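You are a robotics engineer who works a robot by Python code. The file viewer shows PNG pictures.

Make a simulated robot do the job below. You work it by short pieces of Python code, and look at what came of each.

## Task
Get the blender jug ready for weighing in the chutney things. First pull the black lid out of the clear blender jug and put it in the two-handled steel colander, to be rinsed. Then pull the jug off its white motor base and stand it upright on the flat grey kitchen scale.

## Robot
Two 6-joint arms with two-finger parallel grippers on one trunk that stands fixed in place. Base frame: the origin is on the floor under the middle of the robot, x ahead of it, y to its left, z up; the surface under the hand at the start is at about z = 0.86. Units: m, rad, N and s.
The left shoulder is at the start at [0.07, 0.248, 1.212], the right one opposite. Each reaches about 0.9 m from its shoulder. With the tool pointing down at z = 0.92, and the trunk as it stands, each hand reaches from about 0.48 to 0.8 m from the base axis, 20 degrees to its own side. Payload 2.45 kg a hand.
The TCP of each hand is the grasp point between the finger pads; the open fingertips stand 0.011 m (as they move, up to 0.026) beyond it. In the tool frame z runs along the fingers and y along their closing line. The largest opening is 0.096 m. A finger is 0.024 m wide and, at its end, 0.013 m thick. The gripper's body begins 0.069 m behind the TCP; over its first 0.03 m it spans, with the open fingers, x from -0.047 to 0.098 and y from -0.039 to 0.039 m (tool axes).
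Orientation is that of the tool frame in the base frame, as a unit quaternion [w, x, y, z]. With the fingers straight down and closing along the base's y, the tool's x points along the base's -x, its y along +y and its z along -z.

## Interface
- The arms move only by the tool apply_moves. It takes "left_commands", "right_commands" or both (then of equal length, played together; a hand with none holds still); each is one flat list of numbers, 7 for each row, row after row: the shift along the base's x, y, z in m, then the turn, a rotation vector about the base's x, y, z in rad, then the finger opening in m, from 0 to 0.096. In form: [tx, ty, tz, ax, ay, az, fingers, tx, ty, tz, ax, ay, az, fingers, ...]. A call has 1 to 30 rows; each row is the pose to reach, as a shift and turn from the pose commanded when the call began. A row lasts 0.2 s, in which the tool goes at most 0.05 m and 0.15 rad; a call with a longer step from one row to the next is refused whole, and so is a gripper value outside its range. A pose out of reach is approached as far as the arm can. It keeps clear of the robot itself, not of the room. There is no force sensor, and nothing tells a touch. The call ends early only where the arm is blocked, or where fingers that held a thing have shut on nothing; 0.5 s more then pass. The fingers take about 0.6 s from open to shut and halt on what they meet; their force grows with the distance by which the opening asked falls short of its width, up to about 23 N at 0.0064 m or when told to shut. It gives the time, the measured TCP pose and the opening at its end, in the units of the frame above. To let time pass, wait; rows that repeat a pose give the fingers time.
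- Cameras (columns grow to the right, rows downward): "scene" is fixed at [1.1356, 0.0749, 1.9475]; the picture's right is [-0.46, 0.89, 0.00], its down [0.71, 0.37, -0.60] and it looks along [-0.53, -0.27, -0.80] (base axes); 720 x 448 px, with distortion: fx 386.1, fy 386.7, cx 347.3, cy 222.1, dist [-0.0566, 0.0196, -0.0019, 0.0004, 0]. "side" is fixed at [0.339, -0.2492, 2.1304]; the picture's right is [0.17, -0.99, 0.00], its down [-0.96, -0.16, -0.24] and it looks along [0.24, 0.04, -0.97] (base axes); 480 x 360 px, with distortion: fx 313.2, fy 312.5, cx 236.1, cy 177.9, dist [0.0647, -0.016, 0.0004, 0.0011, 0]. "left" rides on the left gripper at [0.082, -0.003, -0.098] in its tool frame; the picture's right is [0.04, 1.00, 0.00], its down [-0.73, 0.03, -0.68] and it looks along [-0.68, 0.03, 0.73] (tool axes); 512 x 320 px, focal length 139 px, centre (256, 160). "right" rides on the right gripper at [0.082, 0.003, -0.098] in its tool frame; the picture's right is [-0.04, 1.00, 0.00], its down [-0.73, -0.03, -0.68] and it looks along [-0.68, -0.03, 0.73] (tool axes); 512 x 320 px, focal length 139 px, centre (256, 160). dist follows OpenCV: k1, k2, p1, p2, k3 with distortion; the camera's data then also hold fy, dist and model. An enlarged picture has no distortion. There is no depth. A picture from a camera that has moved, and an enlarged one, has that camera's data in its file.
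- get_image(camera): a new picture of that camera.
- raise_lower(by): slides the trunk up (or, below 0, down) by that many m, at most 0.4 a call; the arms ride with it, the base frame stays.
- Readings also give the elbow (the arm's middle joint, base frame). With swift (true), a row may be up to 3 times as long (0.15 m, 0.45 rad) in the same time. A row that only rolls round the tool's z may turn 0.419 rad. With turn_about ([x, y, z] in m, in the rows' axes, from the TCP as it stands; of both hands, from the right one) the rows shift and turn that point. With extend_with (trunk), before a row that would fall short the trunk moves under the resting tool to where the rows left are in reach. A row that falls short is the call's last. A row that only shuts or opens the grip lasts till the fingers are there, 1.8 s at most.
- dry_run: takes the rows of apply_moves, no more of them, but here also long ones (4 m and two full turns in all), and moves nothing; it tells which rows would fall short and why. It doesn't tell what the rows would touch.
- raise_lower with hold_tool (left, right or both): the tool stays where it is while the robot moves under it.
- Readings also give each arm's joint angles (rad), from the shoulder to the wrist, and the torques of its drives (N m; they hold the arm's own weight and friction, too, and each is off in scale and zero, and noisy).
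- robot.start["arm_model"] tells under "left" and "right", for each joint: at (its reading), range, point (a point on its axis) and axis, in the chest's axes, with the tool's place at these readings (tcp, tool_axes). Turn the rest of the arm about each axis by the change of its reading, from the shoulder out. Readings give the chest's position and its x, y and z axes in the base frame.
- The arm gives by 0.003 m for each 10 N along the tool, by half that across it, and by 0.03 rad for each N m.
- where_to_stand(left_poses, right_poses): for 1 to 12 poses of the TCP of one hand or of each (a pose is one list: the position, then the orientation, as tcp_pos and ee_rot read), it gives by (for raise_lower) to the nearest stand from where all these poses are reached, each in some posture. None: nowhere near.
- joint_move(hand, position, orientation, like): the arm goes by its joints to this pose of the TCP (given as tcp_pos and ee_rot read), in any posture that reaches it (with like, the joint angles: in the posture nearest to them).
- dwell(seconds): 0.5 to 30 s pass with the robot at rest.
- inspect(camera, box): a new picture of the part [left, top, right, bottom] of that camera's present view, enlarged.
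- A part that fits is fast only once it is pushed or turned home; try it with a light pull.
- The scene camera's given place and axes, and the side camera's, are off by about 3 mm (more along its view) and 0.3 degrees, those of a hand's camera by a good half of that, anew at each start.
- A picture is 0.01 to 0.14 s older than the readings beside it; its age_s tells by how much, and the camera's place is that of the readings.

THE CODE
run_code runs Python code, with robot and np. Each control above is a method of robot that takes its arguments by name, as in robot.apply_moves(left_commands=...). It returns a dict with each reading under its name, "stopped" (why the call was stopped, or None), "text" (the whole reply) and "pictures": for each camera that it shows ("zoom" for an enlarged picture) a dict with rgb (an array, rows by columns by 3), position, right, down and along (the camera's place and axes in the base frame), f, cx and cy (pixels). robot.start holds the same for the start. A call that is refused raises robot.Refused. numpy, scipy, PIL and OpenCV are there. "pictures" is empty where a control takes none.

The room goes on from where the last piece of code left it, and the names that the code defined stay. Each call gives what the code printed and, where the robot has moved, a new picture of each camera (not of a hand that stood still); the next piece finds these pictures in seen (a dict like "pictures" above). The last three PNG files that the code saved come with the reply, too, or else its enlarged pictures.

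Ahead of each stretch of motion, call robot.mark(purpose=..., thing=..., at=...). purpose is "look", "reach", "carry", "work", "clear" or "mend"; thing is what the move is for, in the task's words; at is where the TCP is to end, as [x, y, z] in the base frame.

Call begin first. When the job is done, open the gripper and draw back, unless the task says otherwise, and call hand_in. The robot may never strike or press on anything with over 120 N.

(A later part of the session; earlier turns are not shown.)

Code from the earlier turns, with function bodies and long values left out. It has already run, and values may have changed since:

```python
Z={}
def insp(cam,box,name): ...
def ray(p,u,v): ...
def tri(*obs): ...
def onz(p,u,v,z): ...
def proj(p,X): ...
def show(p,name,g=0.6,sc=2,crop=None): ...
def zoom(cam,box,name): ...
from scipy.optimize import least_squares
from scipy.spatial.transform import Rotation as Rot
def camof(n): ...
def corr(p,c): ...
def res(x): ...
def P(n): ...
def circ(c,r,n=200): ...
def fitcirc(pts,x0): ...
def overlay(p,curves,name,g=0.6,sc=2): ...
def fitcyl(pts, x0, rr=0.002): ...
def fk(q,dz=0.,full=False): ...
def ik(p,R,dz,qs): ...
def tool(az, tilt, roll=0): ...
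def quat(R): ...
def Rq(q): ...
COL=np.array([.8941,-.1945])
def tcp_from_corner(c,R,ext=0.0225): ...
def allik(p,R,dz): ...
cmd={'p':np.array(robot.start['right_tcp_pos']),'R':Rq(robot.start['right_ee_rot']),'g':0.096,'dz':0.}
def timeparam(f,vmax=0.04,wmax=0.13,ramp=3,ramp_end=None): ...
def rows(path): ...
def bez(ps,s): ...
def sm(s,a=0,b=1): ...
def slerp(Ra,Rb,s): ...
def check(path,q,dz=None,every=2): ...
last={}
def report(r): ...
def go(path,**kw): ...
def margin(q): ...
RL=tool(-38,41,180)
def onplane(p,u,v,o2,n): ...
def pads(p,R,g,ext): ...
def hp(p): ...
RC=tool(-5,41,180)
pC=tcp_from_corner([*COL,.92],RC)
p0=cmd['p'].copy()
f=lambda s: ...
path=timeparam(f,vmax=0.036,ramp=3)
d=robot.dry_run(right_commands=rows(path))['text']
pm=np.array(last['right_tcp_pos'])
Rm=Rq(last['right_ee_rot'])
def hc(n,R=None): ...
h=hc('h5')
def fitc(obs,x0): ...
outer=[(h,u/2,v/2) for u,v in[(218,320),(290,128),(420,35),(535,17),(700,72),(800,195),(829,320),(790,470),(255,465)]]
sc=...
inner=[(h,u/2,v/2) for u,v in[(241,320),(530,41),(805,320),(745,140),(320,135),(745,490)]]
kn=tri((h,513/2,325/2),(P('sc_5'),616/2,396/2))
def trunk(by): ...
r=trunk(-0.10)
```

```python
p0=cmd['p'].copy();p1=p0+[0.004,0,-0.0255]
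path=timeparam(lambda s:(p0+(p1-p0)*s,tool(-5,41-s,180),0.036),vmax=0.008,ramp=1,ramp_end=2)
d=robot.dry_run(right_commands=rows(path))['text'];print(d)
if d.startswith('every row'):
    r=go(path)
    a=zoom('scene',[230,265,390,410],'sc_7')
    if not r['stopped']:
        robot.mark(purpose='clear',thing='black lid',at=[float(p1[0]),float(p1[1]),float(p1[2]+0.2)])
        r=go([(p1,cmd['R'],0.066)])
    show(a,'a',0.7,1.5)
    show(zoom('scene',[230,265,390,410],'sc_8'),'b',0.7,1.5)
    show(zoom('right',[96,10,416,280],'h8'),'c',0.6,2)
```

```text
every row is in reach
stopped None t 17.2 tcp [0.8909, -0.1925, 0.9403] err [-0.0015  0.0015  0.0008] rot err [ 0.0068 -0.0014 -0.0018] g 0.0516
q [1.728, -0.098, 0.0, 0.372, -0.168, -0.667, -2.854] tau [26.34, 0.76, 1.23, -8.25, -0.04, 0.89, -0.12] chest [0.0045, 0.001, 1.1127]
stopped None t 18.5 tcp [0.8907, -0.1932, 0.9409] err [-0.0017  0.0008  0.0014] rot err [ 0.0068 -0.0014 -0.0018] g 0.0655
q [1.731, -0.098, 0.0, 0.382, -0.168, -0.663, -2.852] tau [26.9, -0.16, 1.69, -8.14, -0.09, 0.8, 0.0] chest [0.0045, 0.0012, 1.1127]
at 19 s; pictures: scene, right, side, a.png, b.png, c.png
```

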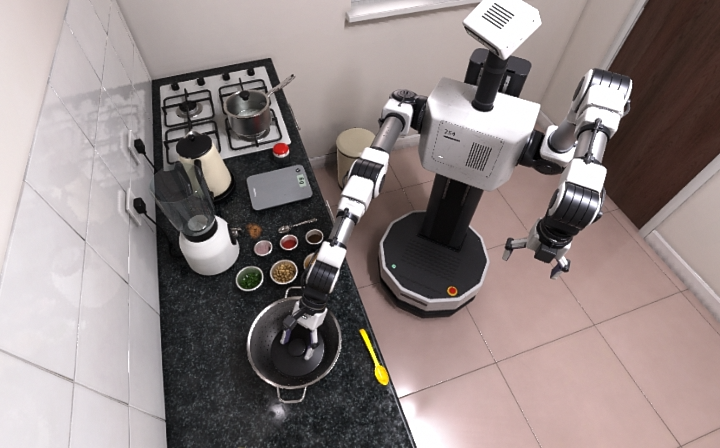

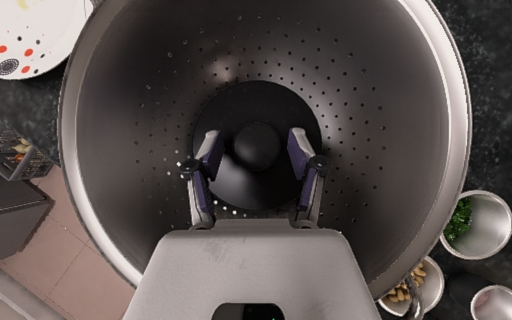

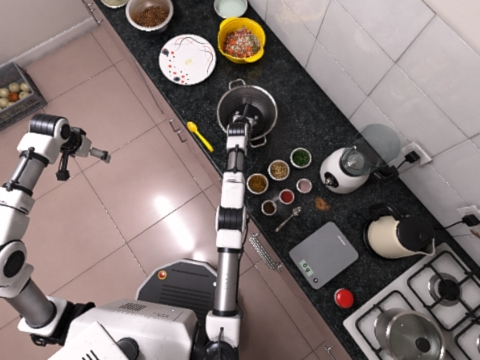

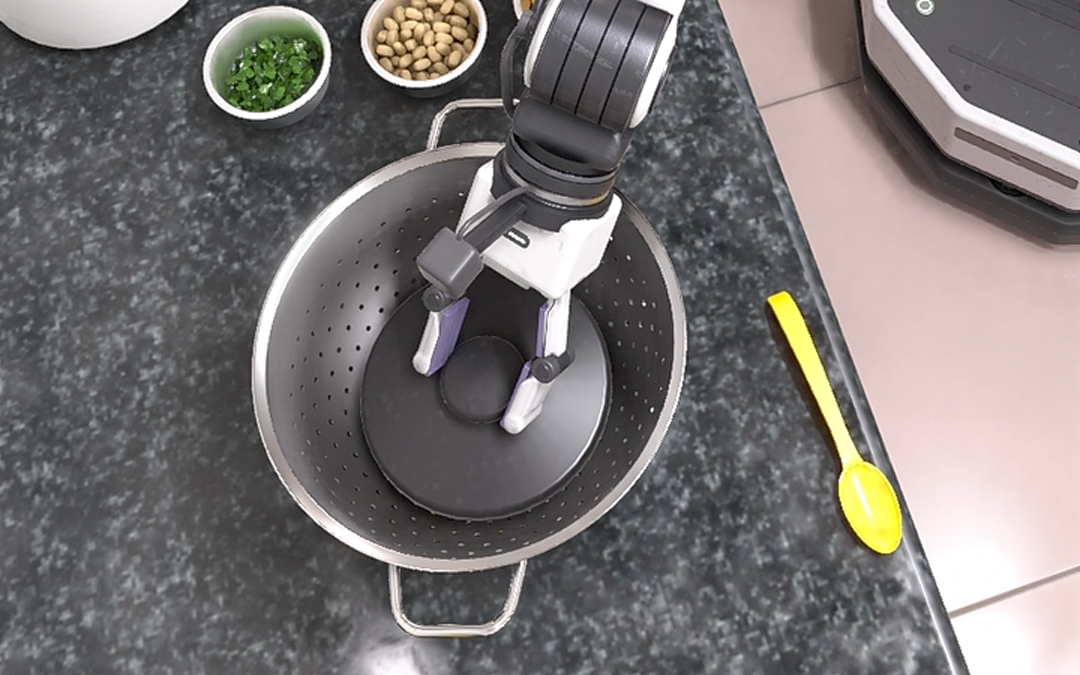

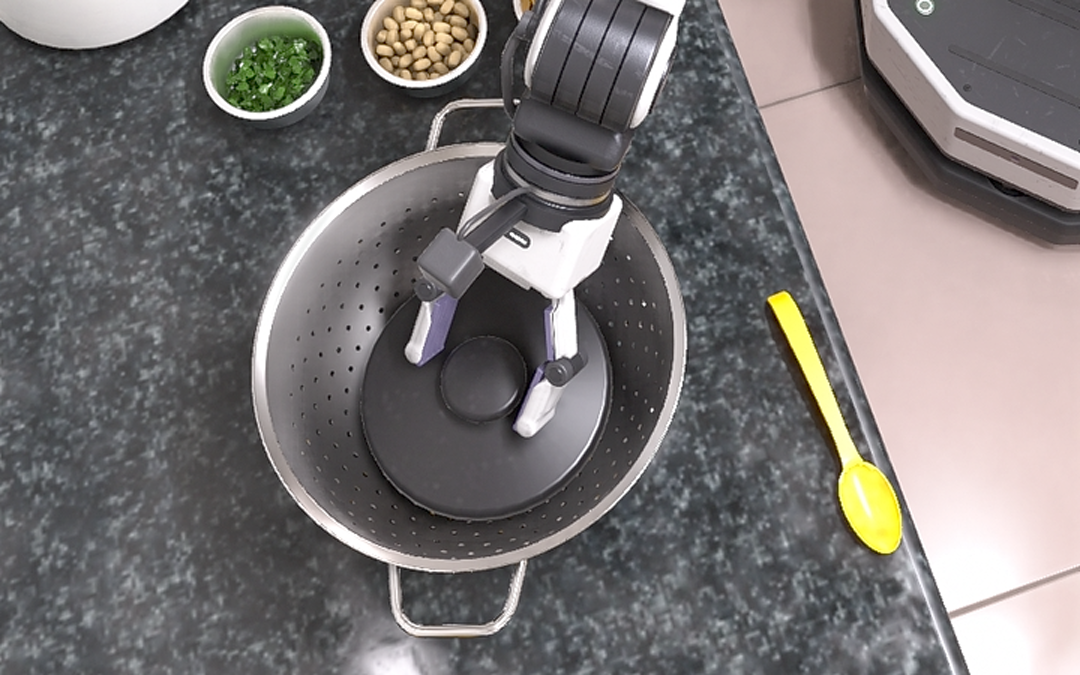

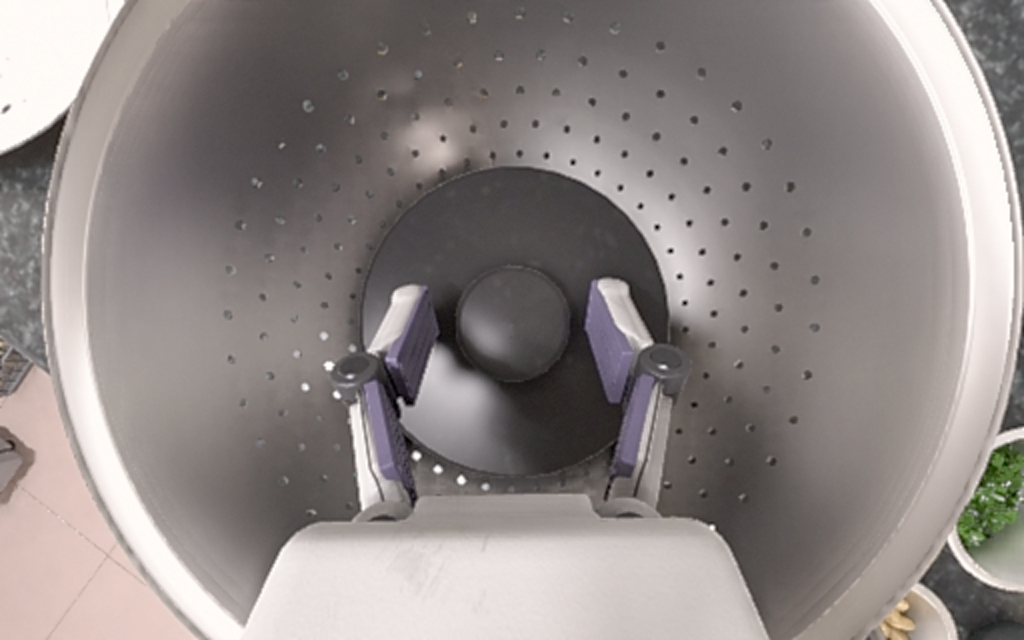

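```python
K=np.array([.7423,-.6153])
h2=hc('h2',RL)
for u,v in[(985,382),(905,342),(895,419),(950,346),(950,421)]:
    X=onz(h2,u/2,v/2,1.183);d=X[:2]-K;print(X,np.linalg.norm(d).round(4),np.degrees(np.arctan2(d[1],d[0])).round(1))
phi=np.radians(-134.5);hd=np.array([np.cos(phi),np.sin(phi),0]);hn=np.array([-hd[1],hd[0],0]);K3=np.r_[K,0]
def rz(p,u,v):
    X=onplane(p,u,v,K3,hn);return round((X-K3)@hd,4),round(X[2],4)
print('side centre',[rz(P('si_h'),u/2,v/2) for u,v in[(630,292),(690,380),(712,440),(690,483),(620,510),(560,533),(510,540),(450,500),(354,416)]])
print('right centre',[rz(P('r_h'),u/2,v/2) for u,v in[(384,298),(300,275),(240,262),(205,290),(200,330),(244,556)]])
print('right inner',[rz(P('r_h'),u/2,v/2) for u,v in[(244,299),(225,338),(206,384)]], 'wall',[rz(P('r_h'),u/2,v/2) for u,v in[(380,335),(320,470),(255,625)]])
print('side inner',[rz(P('si_h'),u/2,v/2) for u,v in[(535,492),(660,428)]],'outer',[rz(P('si_h'),u/2,v/2) for u,v in[(590,577),(735,503)]])
h1=hc('h1',RL)
print('kettle handle',tri((h1,900/2,374/2),(P('r_scale'),203,270)),tri((h1,900/2,374/2),(P('sc_1'),590/1.5,245/1.5)))
show(zoom('side',[340,160,450,265],'si_k'),'a',0.6,2)
show(zoom('scene',[145,125,245,235],'sc_k'),'b',0.6,2)
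```

```text
[ 0.6628 -0.697   1.183 ] 0.114 -134.2
[ 0.6825 -0.6884  1.183 ] 0.0944 -129.3
[ 0.6695 -0.6749  1.183 ] 0.0941 -140.7
[ 0.6749 -0.696   1.183 ] 0.1052 -129.9
[ 0.6607 -0.6847  1.183 ] 0.1071 -139.6
side centre [(np.float64(0.0769), np.float64(1.1881)), (np.float64(0.095), np.float64(1.1841)), (np.float64(0.1059), np.float64(1.1766)), (np.float64(0.1107), np.float64(1.1617)), (np.float64(0.1093), np.float64(1.1373)), (np.float64(0.108), np.float64(1.1155)), (np.float64(0.1049), np.float64(1.0996)), (np.float64(0.0931), np.float64(1.092)), (np.float64(0.0705), np.float64(1.0849))]
right centre [(np.float64(0.0672), np.float64(1.0814)), (np.float64(0.0893), np.float64(1.092)), (np.float64(0.1039), np.float64(1.1003)), (np.float64(0.1087), np.float64(1.1166)), (np.float64(0.106), np.float64(1.1303)), (np.float64(0.0777), np.float64(1.1891))]
right inner [(np.float64(0.0996), np.float64(1.1118)), (np.float64(0.1), np.float64(1.1281)), (np.float64(0.0999), np.float64(1.1458))] wall [(np.float64(0.065), np.float64(1.0955)), (np.float64(0.068), np.float64(1.1517)), (np.float64(0.0702), np.float64(1.2061))]
side inner [(np.float64(0.0993), np.float64(1.1183)), (np.float64(0.0998), np.float64(1.1662))] outer [(np.float64(0.1177), np.float64(1.1133)), (np.float64(0.1174), np.float64(1.1687))]
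kettle handle (array([ 0.5562, -0.7645,  1.0589]), [0.0048, 0.0048]) (array([ 0.5565, -0.7688,  1.0614]), [0.0005, 0.0005])
at 19 s; pictures: a.png, b.png
```

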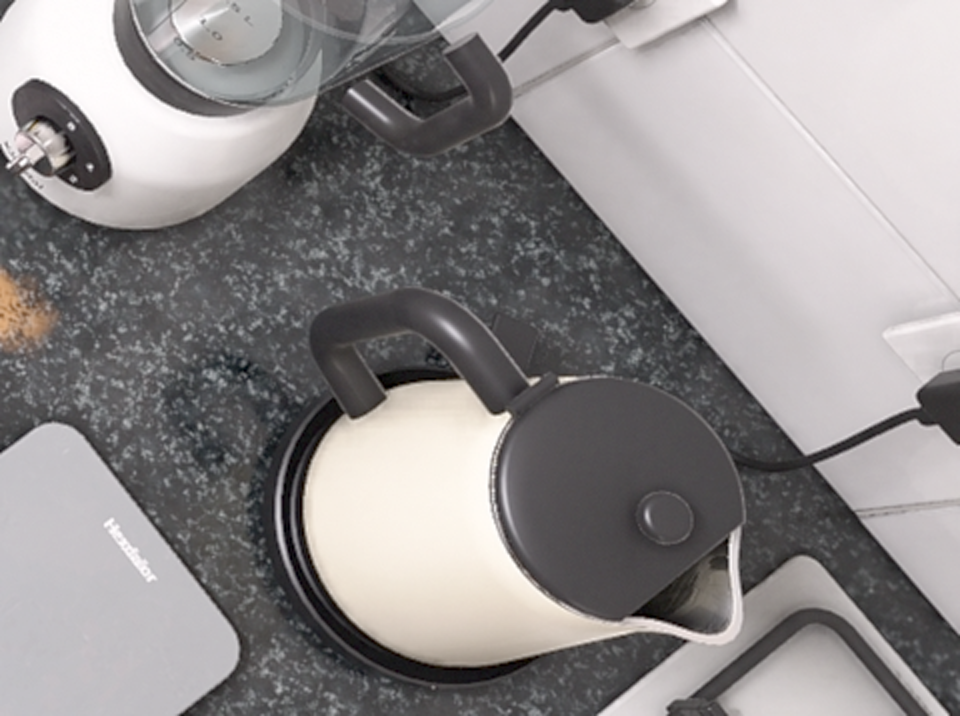

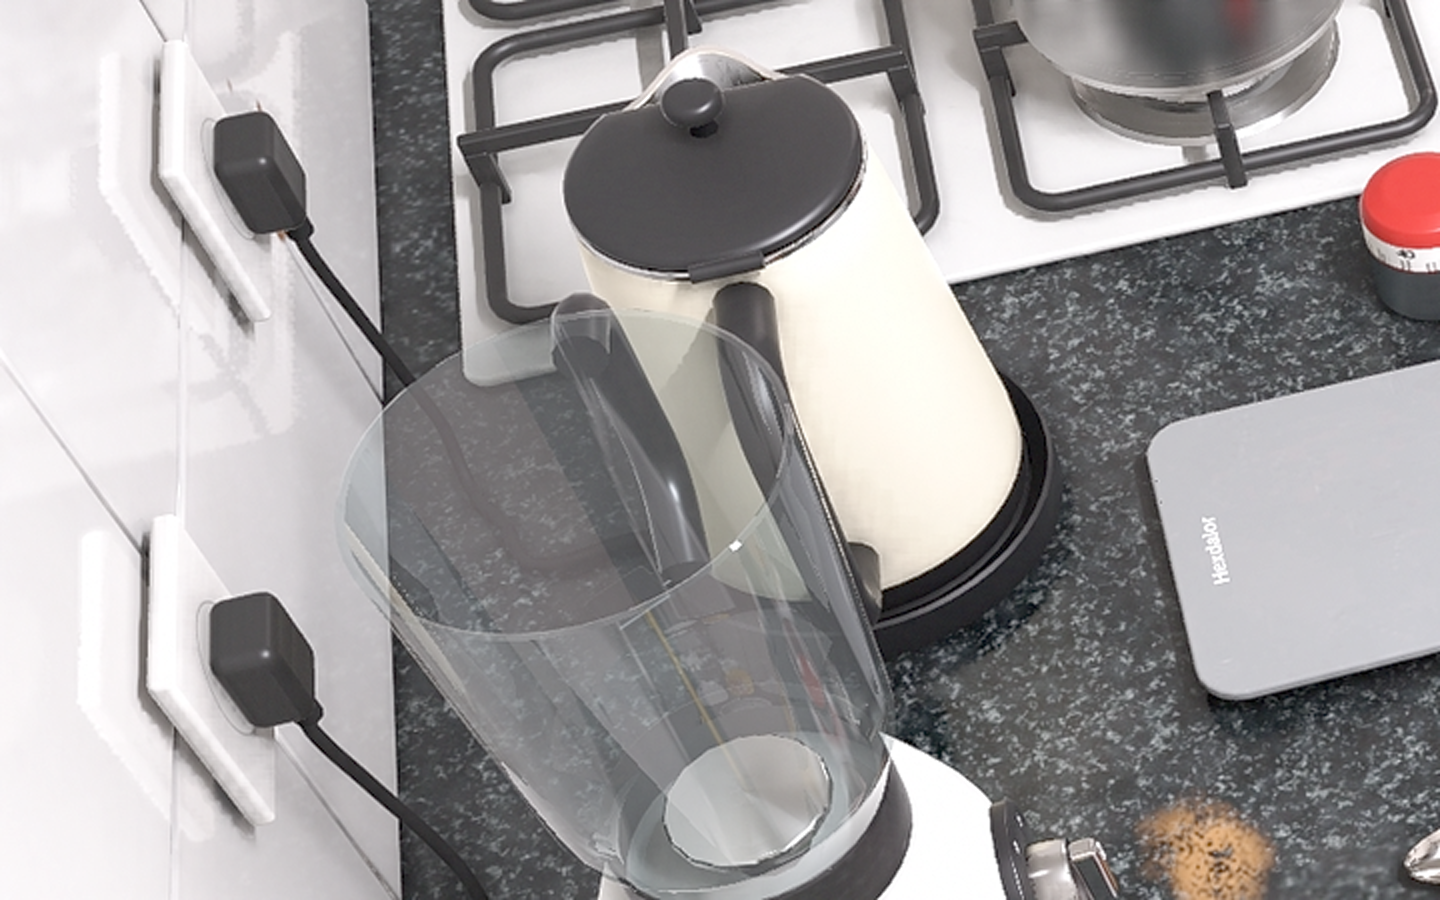

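```python
cs=np.array([onz(P('sc_scale'),u,v,.882) for u,v in[(165,184),(449,121),(505,282),(207,355)]]);print(cs,cs.mean(0))
SC=cs.mean(0)[:2]+0.010*np.array([.707,-.707]);print(SC)
TJ=50;RH=tool(-44.5,TJ,180)
def handle_pose(c,az,z):
    R=tool(az,TJ,180);a=np.radians(az-90)
    return np.r_[np.array(c)+0.1085*np.array([np.cos(a),np.sin(a)]),z]-R[:,2]*0.005,R
pH,_=handle_pose(K,-44.5,1.142)
def carry(s,az2,zend):
    c=bez([[*K,1.19],[*K,1.215],[.55,-.56,1.22],[*SC,1.19],[*SC,zend]],s)
    return (*handle_pose(c[:2],-44.5+(az2+44.5)*sm(s,0.05,.8),c[2]),0.0)
for dz in(0.04,0.08,0.12):
  for az2 in(-110,-120):
    print('dz',dz,'az',az2)
    qg,e=ik(pH,RH,dz,[2.3,.7,0,1.2,-1.5,-.5,-1.8]);print(qg.round(2))
    pth=timeparam(lambda s:carry(s,az2,1.014),vmax=.03,wmax=.11)
    pe,Re,_=pth[-1];pth+=[(pe-Re[:,2]*d,Re,.03) for d in(.03,.06,.09,.12)]
    q=qg;Q=[];E=[]
    for p,R,g in pth:
        q,e=ik(p,R,dz,q);Q.append(q);E.append(e)
    Q=np.array(Q);print(len(pth),'min',Q.min(0).round(2),'max',Q.max(0).round(2),'step',abs(np.diff(Q,axis=0)).max(0).round(2),'e',np.round(max(E),4),'end',Q[-5].round(2))
```

```text
[[ 0.4207 -0.7123  0.882 ]
 [ 0.2665 -0.5562  0.882 ]
 [ 0.388  -0.4365  0.882 ]
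 [ 0.5413 -0.5892  0.882 ]] [ 0.4041 -0.5736  0.882 ]
[ 0.4112 -0.5806]
dz 0.04 az -110
[ 2.36  0.75  0.    1.31 -1.76 -0.47 -1.65]
24 min [ 2.38  0.31  0.    1.31 -1.88 -1.57 -1.84] max [ 2.78  0.87  0.    2.34 -1.37 -0.53 -0.03] step [0.08 0.13 0.   0.11 0.12 0.13 0.13] e 0.0 end [ 2.38  0.84  0.    2.3  -1.82 -1.45 -0.05]
dz 0.04 az -120
[ 2.36  0.75  0.    1.31 -1.76 -0.47 -1.65]
25 min [ 2.33  0.26  0.    1.31 -1.85 -1.46 -1.84] max [ 2.73  0.77  0.    2.23 -1.13 -0.53 -0.01] step [0.07 0.11 0.   0.1  0.12 0.13 0.14] e 0.0 end [ 2.33  0.69  0.    2.2  -1.58 -1.33 -0.01]
dz 0.08 az -110
[ 2.28  0.75  0.    1.31 -1.9  -0.43 -1.48]
24 min [ 2.23  0.3   0.    1.33 -1.97 -1.48 -1.69] max [ 2.7   0.83  0.    2.32 -1.44 -0.5   0.06] step [0.09 0.12 0.   0.11 0.12 0.13 0.12] e 0.0 end [ 2.23  0.77  0.    2.25 -1.86 -1.34  0.04]
dz 0.08 az -120
[ 2.28  0.75  0.    1.31 -1.9  -0.43 -1.48]
25 min [ 2.2   0.25  0.    1.33 -1.94 -1.4  -1.69] max [ 2.65  0.79  0.    2.2  -1.18 -0.5   0.06] step [0.08 0.1  0.   0.1  0.12 0.13 0.12] e 0.0 end [ 2.2   0.64  0.    2.16 -1.61 -1.23  0.06]
dz 0.12 az -110
[ 2.19  0.74  0.    1.3  -2.04 -0.4  -1.3 ]
24 min [ 2.08  0.29  0.    1.34 -2.06 -1.4  -1.52] max [ 2.6   0.81  0.    2.28 -1.5  -0.46  0.14] step [0.09 0.11 0.   0.11 0.11 0.13 0.11] e 0.0 end [ 2.08  0.7   0.    2.19 -1.89 -1.24  0.12]
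dz 0.12 az -120
[ 2.19  0.74  0.    1.3  -2.04 -0.4  -1.3 ]
25 min [ 2.06  0.24  0.    1.34 -2.03 -1.33 -1.52] max [ 2.56  0.79  0.    2.16 -1.22 -0.46  0.12] step [0.08 0.09 0.   0.11 0.11 0.13 0.11] e 0.0 end [ 2.06  0.59  0.    2.1  -1.63 -1.14  0.12]
at 19 s; pictures: none, as the robot has not moved
```

```python
def box(x,y,z,n=5):
    return np.array(np.meshgrid(np.linspace(*x,n),np.linspace(*y,n),np.linspace(*z,n))).reshape(3,-1).T
def cloud(p,R,g):
    L=[box((-.025,.025),(-.039,.039),(-.2,-.069),7),box((-.047,0),(-.018,.018),(-.115,-.069)),box((.065,.1),(-.016,.016),(-.125,-.085))]
    for s in(1,-1):
        L+=[box((-.012,.012),(s*g/2,s*(g/2+.013)),(-.02,.026)),box((-.013,.013),(s*g/2,s*(g/2+.022)),(-.04,-.015))]
    return np.vstack(L)@R.T+p
def clear_jug(p,R,g,c=K,top=1.218):
    X=cloud(p,R,g);dr=np.linalg.norm(X[:,:2]-c,axis=1)-.072;dz=X[:,2]-top
    return np.where(dz>0,np.hypot(np.maximum(dr,0),dz),dr).min()
preH=pH-RH[:,2]*0.05
robot.mark(purpose='clear',thing='black lid',at=[float(x) for x in cmd['p']+[0,0,.14]])
r=trunk(0.14)
p0=cmd['p'].copy()
f=lambda s:(bez([p0,p0+[-.1,-.1,.06],[.56,-.50,1.24],preH-RH[:,2]*0.07,preH],s),tool(-5-39.5*sm(s,0,.85),40+10*sm(s,0,.9),180),0.066-0.034*sm(s,.1,.6))
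path=timeparam(f,vmax=0.042,ramp=2,ramp_end=3)
q=check(path,np.array(last['right_joint angles']),every=1)
cl=[round(float(clear_jug(*x)),3) for x in path];print(cl)
d=robot.dry_run(right_commands=rows(path))['text'];print(d)
if d.startswith('every row') and min(cl)>0.008:
    robot.mark(purpose='reach',thing='clear blender jug',at=[float(x) for x in pH])
    r=go(path)
    show(zoom('right',[156,70,336,210],'h9'),'a',0.6,2)
    show(zoom('scene',[140,115,260,245],'sc_9'),'b',0.6,2)
    show(zoom('side',[320,125,420,225],'si_9'),'c',0.6,2)
```

```text
stopped None t 20.8 tcp [0.8918, -0.1935, 1.0796] err [-0.0006  0.0005  0.0001] rot err [ 0.005   0.0012 -0.0025] g 0.0655
q [1.737, -0.098, 0.0, 0.393, -0.168, -0.658, -2.852] tau [27.23, 1.22, 1.46, -8.22, -0.17, 0.79, -0.03] chest [0.0058, -0.0004, 1.2519]
0 [ 0.882 -0.204  1.086] [ 1.78 -0.08  0.    0.49 -0.17 -0.61 -2.86] 0.0 elb [ 0.44 -0.22  1.3 ] wr [ 0.75 -0.19  1.24]
1 [ 0.861 -0.225  1.098] [ 1.93 -0.06  0.    0.79 -0.19 -0.46 -2.84] 0.0 elb [ 0.43 -0.23  1.36] wr [ 0.73 -0.21  1.26]
2 [ 0.834 -0.252  1.112] [ 2.06 -0.02  0.    1.02 -0.26 -0.35 -2.78] 0.0 elb [ 0.42 -0.24  1.4 ] wr [ 0.7  -0.23  1.27]
3 [ 0.807 -0.279  1.125] [ 2.16  0.02  0.    1.2  -0.4  -0.27 -2.65] 0.0 elb [ 0.4  -0.25  1.43] wr [ 0.67 -0.26  1.28]
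4 [ 0.781 -0.306  1.138] [ 2.24  0.06  0.    1.34 -0.63 -0.22 -2.43] 0.0 elb [ 0.38 -0.27  1.46] wr [ 0.65 -0.28  1.29]
5 [ 0.755 -0.334  1.151] [ 2.32  0.12  0.    1.46 -0.96 -0.21 -2.13] 0.0 elb [ 0.36 -0.29  1.48] wr [ 0.62 -0.3   1.3 ]
6 [ 0.73  -0.363  1.163] [ 2.39  0.18  0.    1.56 -1.27 -0.23 -1.83] 0.0 elb [ 0.35 -0.32  1.5 ] wr [ 0.6  -0.32  1.31]
7 [ 0.705 -0.394  1.174] [ 2.46  0.25  0.    1.64 -1.5  -0.28 -1.63] 0.0 elb [ 0.32 -0.34  1.51] wr [ 0.57 -0.34  1.32]
8 [ 0.682 -0.425  1.184] [ 2.52  0.33  0.    1.71 -1.65 -0.35 -1.52] 0.0 elb [ 0.3  -0.37  1.52] wr [ 0.55 -0.36  1.33]
9 [ 0.661 -0.458  1.193] [ 2.57  0.41  0.    1.75 -1.73 -0.43 -1.46] 0.0 elb [ 0.28 -0.4   1.53] wr [ 0.53 -0.39  1.34]
10 [ 0.642 -0.492  1.201] [ 2.62  0.5   0.    1.78 -1.79 -0.52 -1.45] 0.0 elb [ 0.26 -0.43  1.52] wr [ 0.52 -0.41  1.34]
11 [ 0.626 -0.529  1.207] [ 2.66  0.59  0.    1.78 -1.84 -0.6  -1.45] 0.0 elb [ 0.24 -0.46  1.52] wr [ 0.5  -0.44  1.35]
12 [ 0.615 -0.567  1.209] [ 2.69  0.67  0.    1.76 -1.87 -0.67 -1.47] 0.0 elb [ 0.23 -0.48  1.5 ] wr [ 0.5  -0.47  1.35]
13 [ 0.613 -0.607  1.205] [ 2.67  0.74  0.    1.69 -1.9  -0.7  -1.51] 0.0 elb [ 0.22 -0.5   1.48] wr [ 0.5  -0.5   1.34]
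14 [ 0.62  -0.639  1.195] [ 2.63  0.78  0.    1.6  -1.9  -0.67 -1.56] 0.0 elb [ 0.23 -0.51  1.47] wr [ 0.51 -0.53  1.33]
15 [ 0.63  -0.656  1.184] [ 2.57  0.79  0.    1.53 -1.87 -0.62 -1.59] 0.0 elb [ 0.24 -0.51  1.46] wr [ 0.52 -0.55  1.32]
16 [ 0.636 -0.663  1.177] [ 2.53  0.78  0.    1.49 -1.86 -0.59 -1.6 ] 0.0 elb [ 0.25 -0.51  1.45] wr [ 0.52 -0.55  1.31]
[0.301, 0.275, 0.245, 0.217, 0.187, 0.16, 0.135, 0.108, 0.084, 0.066, 0.053, 0.047, 0.03, 0.018, 0.013, 0.01, 0.009]
every row is in reach
stopped None t 25.5 tcp [0.6353, -0.6634, 1.1776] err [-0.0009 -0.0002  0.0002] rot err [ 0.0017 -0.0003  0.0012] g 0.0327
q [2.562, 0.794, 0.0, 1.515, -1.876, -0.607, -1.597] tau [15.52, -12.46, 1.5, -6.07, -0.69, 0.1, 0.03] chest [0.005, -0.0018, 1.2503]
at 25 s; pictures: scene, right, left, side, a.png, b.png, c.png
```

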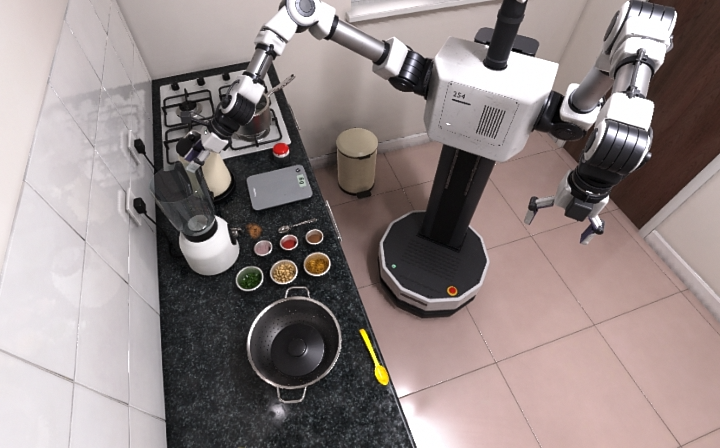

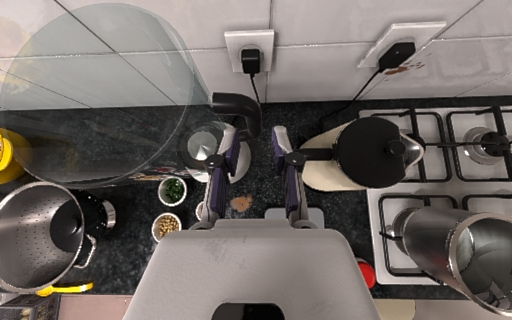

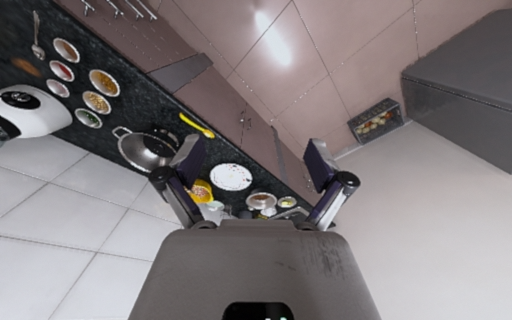

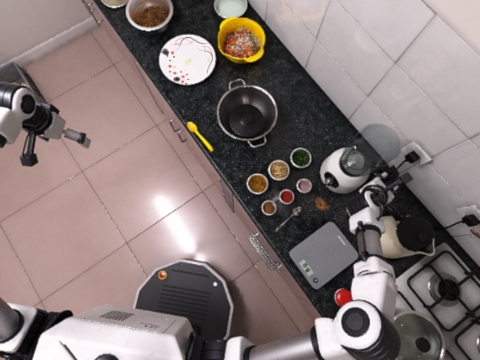

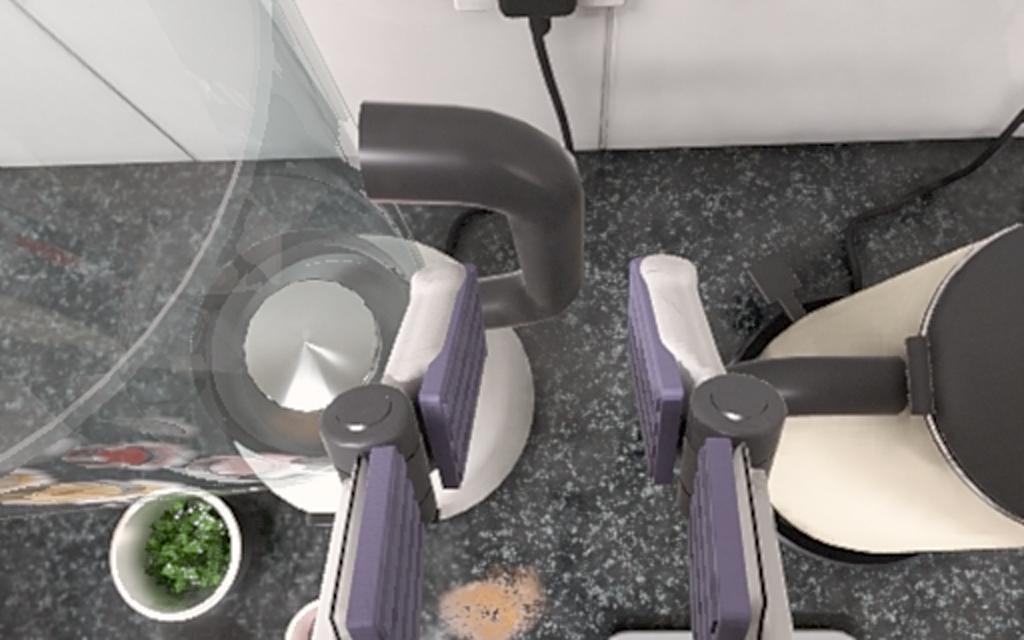

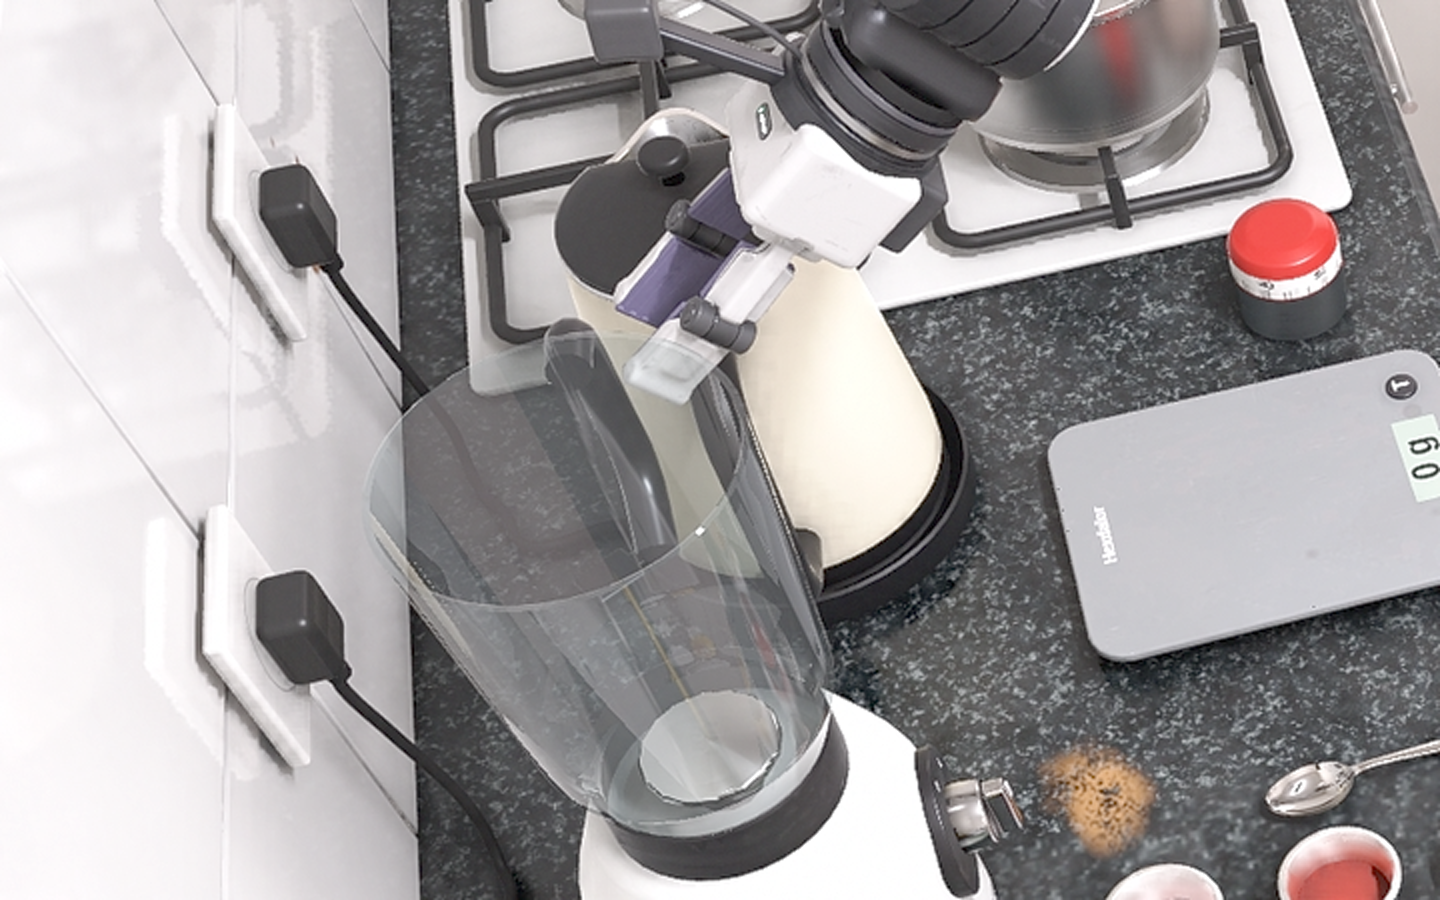

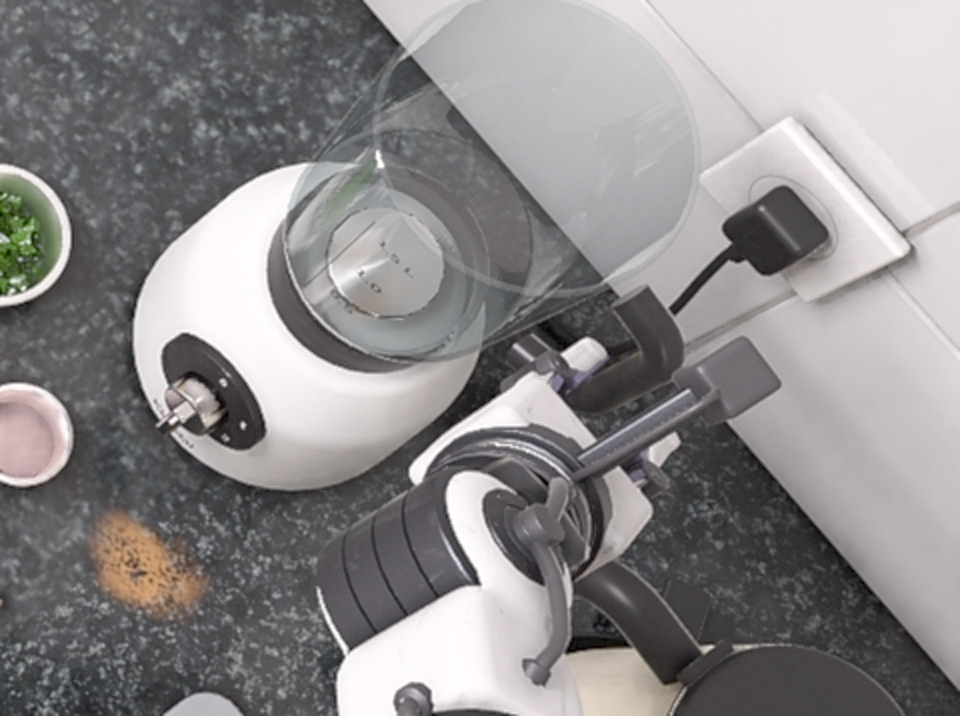

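```python
h=hc('h9');pm=np.array(last['right_tcp_pos']);Rm=Rq(last['right_ee_rot'])
for u,v in[(512,228),(522,272),(584,215),(583,272),(548,250),(362,150)]:
    X=onplane(h,u/2,v/2,K3,hn);print(rz(h,u/2,v/2),(Rm.T@(X-pm)).round(4))
for u,v in[(476,267),(487,352),(631,260),(629,345)]:
    X=onplane(h,u/2,v/2,pm+Rm[:,2]*.0245,Rm[:,2]);print((Rm.T@(X-pm)).round(4))
print(tri((h,362/2,150/2),(P('si_h'),315,146)),tri((h,307/2,343/2),(P('si_9'),386/2,258/2)))
```

```text
(np.float64(0.0997), np.float64(1.1502)) [ 0.0065 -0.0095  0.0502]
(np.float64(0.0994), np.float64(1.1179)) [-0.0183 -0.0098  0.0711]
(np.float64(0.1178), np.float64(1.1563)) [0.0111 0.0086 0.0463]
(np.float64(0.1179), np.float64(1.1161)) [-0.0197  0.0087  0.0722]
(np.float64(0.1081), np.float64(1.1347)) [-0.0054 -0.0011  0.0602]
(np.float64(0.0747), np.float64(1.1889)) [ 0.0361 -0.0346  0.0254]
[ 0.0105 -0.0157  0.0245]
[-0.0128 -0.016   0.0245]
[0.0108 0.018  0.0245]
[-0.012   0.0185  0.0245]
(array([ 0.6863, -0.6676,  1.1941]), [0.0002, 0.0002]) (array([ 0.7432, -0.6148,  1.0376]), [0.0002, 0.0002])
at 25 s; pictures: none, as the robot has not moved
```

```python
pJ=pH+RH[:,2]*0.002-hd*0.001
p0=cmd['p'].copy()
path=timeparam(lambda s:(p0+(pJ-p0)*s,RH,0.032),vmax=0.018,ramp=1,ramp_end=2)
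path+=[(pJ,RH,0.032),(pJ,RH,0.0)]
r=go(path)
tauG=np.array(r['right_joint torques'])
show(zoom('right',[136,80,336,230],'h10'),'a',0.6,2)
show(zoom('scene',[130,130,270,280],'sc_10'),'b',0.6,2)
show(zoom('side',[315,115,420,220],'si_10'),'c',0.6,2)
```

```text
stopped None t 27.9 tcp [0.6635, -0.6888, 1.1458] err [-0.0018  0.0016  0.0019] rot err [ 0.0032  0.0011 -0.0008] g 0.0175
q [2.384, 0.756, 0.0, 1.332, -1.778, -0.478, -1.646] tau [17.31, -11.45, 1.47, -6.35, -0.53, 0.07, -0.06] chest [0.0051, -0.002, 1.2503]
at 28 s; pictures: scene, right, side, a.png, b.png, c.png
```

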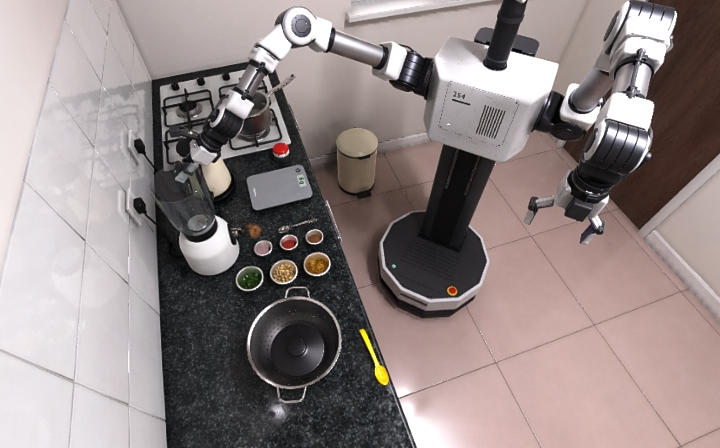

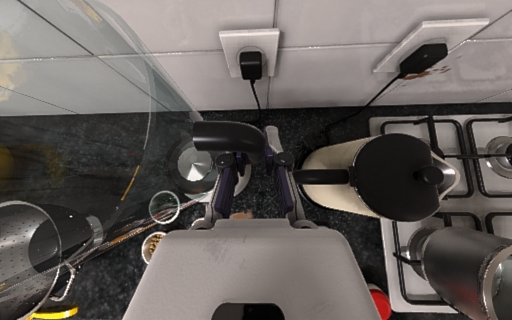

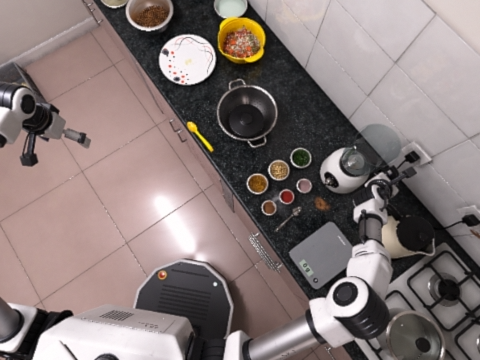

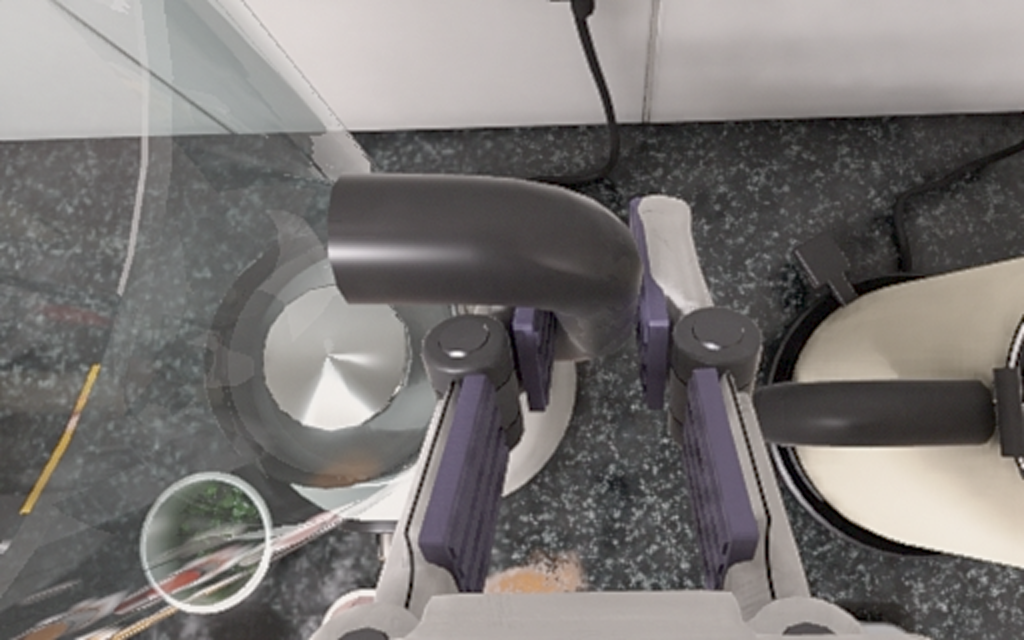

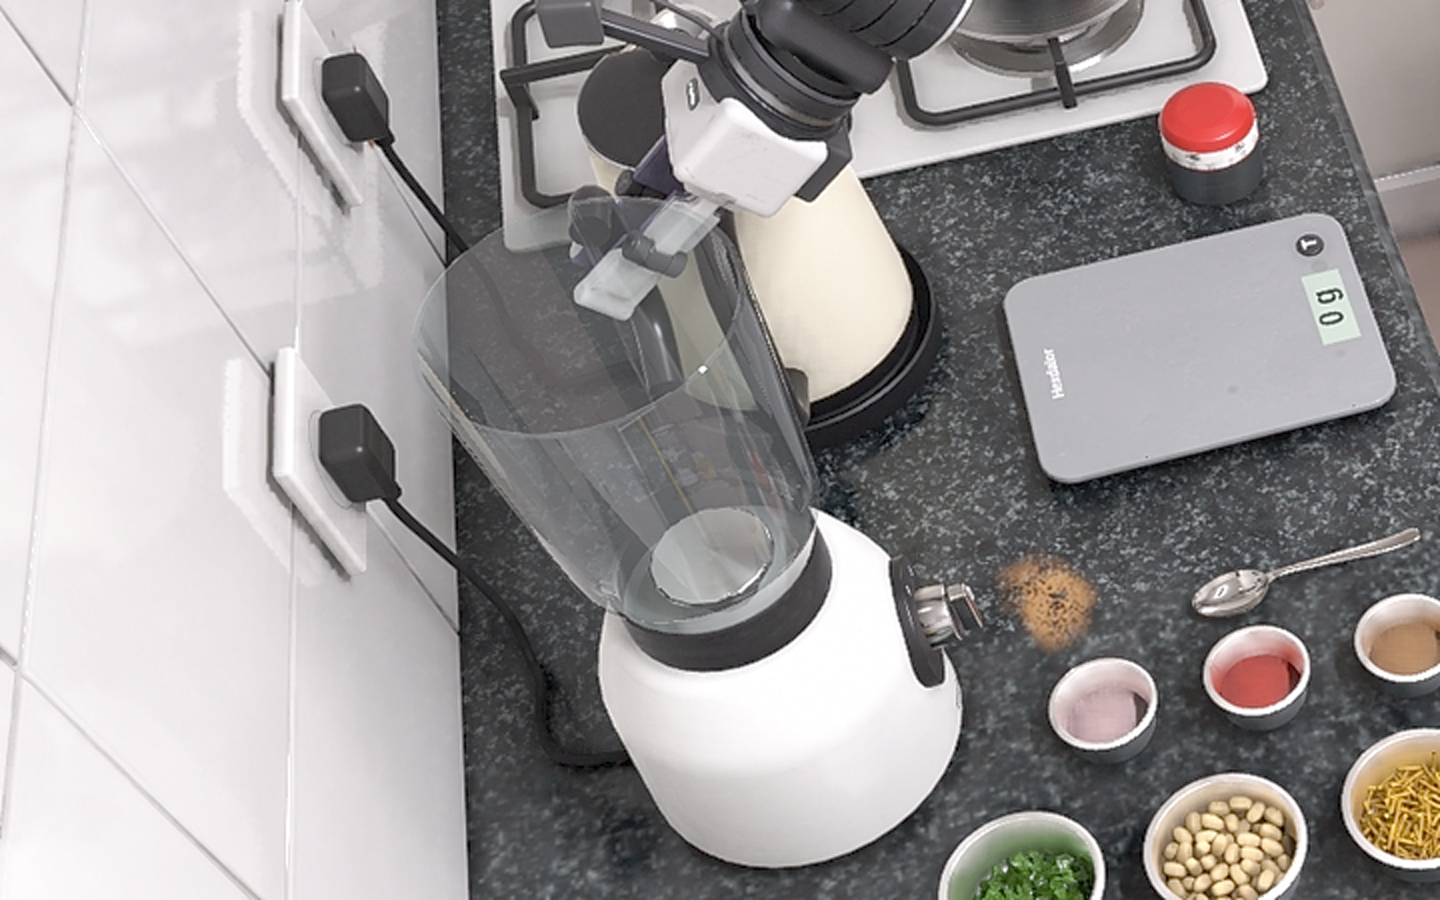

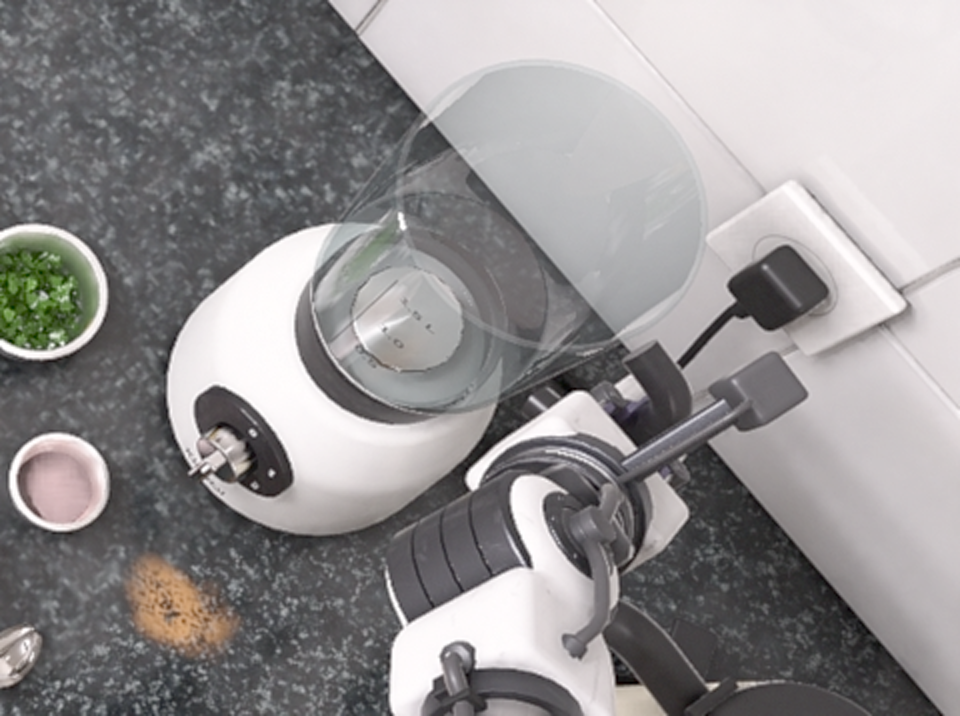

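```python
ax=np.cross(-hd,[0,0,1.])
def Rlift(a,R=RH,ax=ax): return Rot.from_rotvec(ax*a).as_matrix()@R
robot.mark(purpose='work',thing='clear blender jug',at=[float(x) for x in pJ+[0,0,.024]])
r=go([(pJ+[0,0,z],Rlift(a),0.0) for z,a in((.002,.008),(.005,.016),(.009,.02),(.014,.02),(.019,.02),(.024,.02))])
show(zoom('right',[136,80,336,230],'h11'),'a',0.6,2)
show(zoom('scene',[130,130,270,280],'sc_11'),'b',0.6,2)
show(zoom('side',[315,115,420,220],'si_11'),'c',0.6,2)
```

```text
stopped None t 29.6 tcp [0.6629, -0.6901, 1.1676] err [-0.0024  0.0003 -0.0003] rot err [0.0069 0.0019 0.0054] g 0.0175
q [2.44, 0.763, 0.0, 1.332, -1.698, -0.49, -1.735] tau [21.43, -13.42, 1.62, -8.71, -0.53, 0.86, 0.55] chest [0.0075, -0.0031, 1.2519]
at 30 s; pictures: scene, right, side, a.png, b.png, c.png
```

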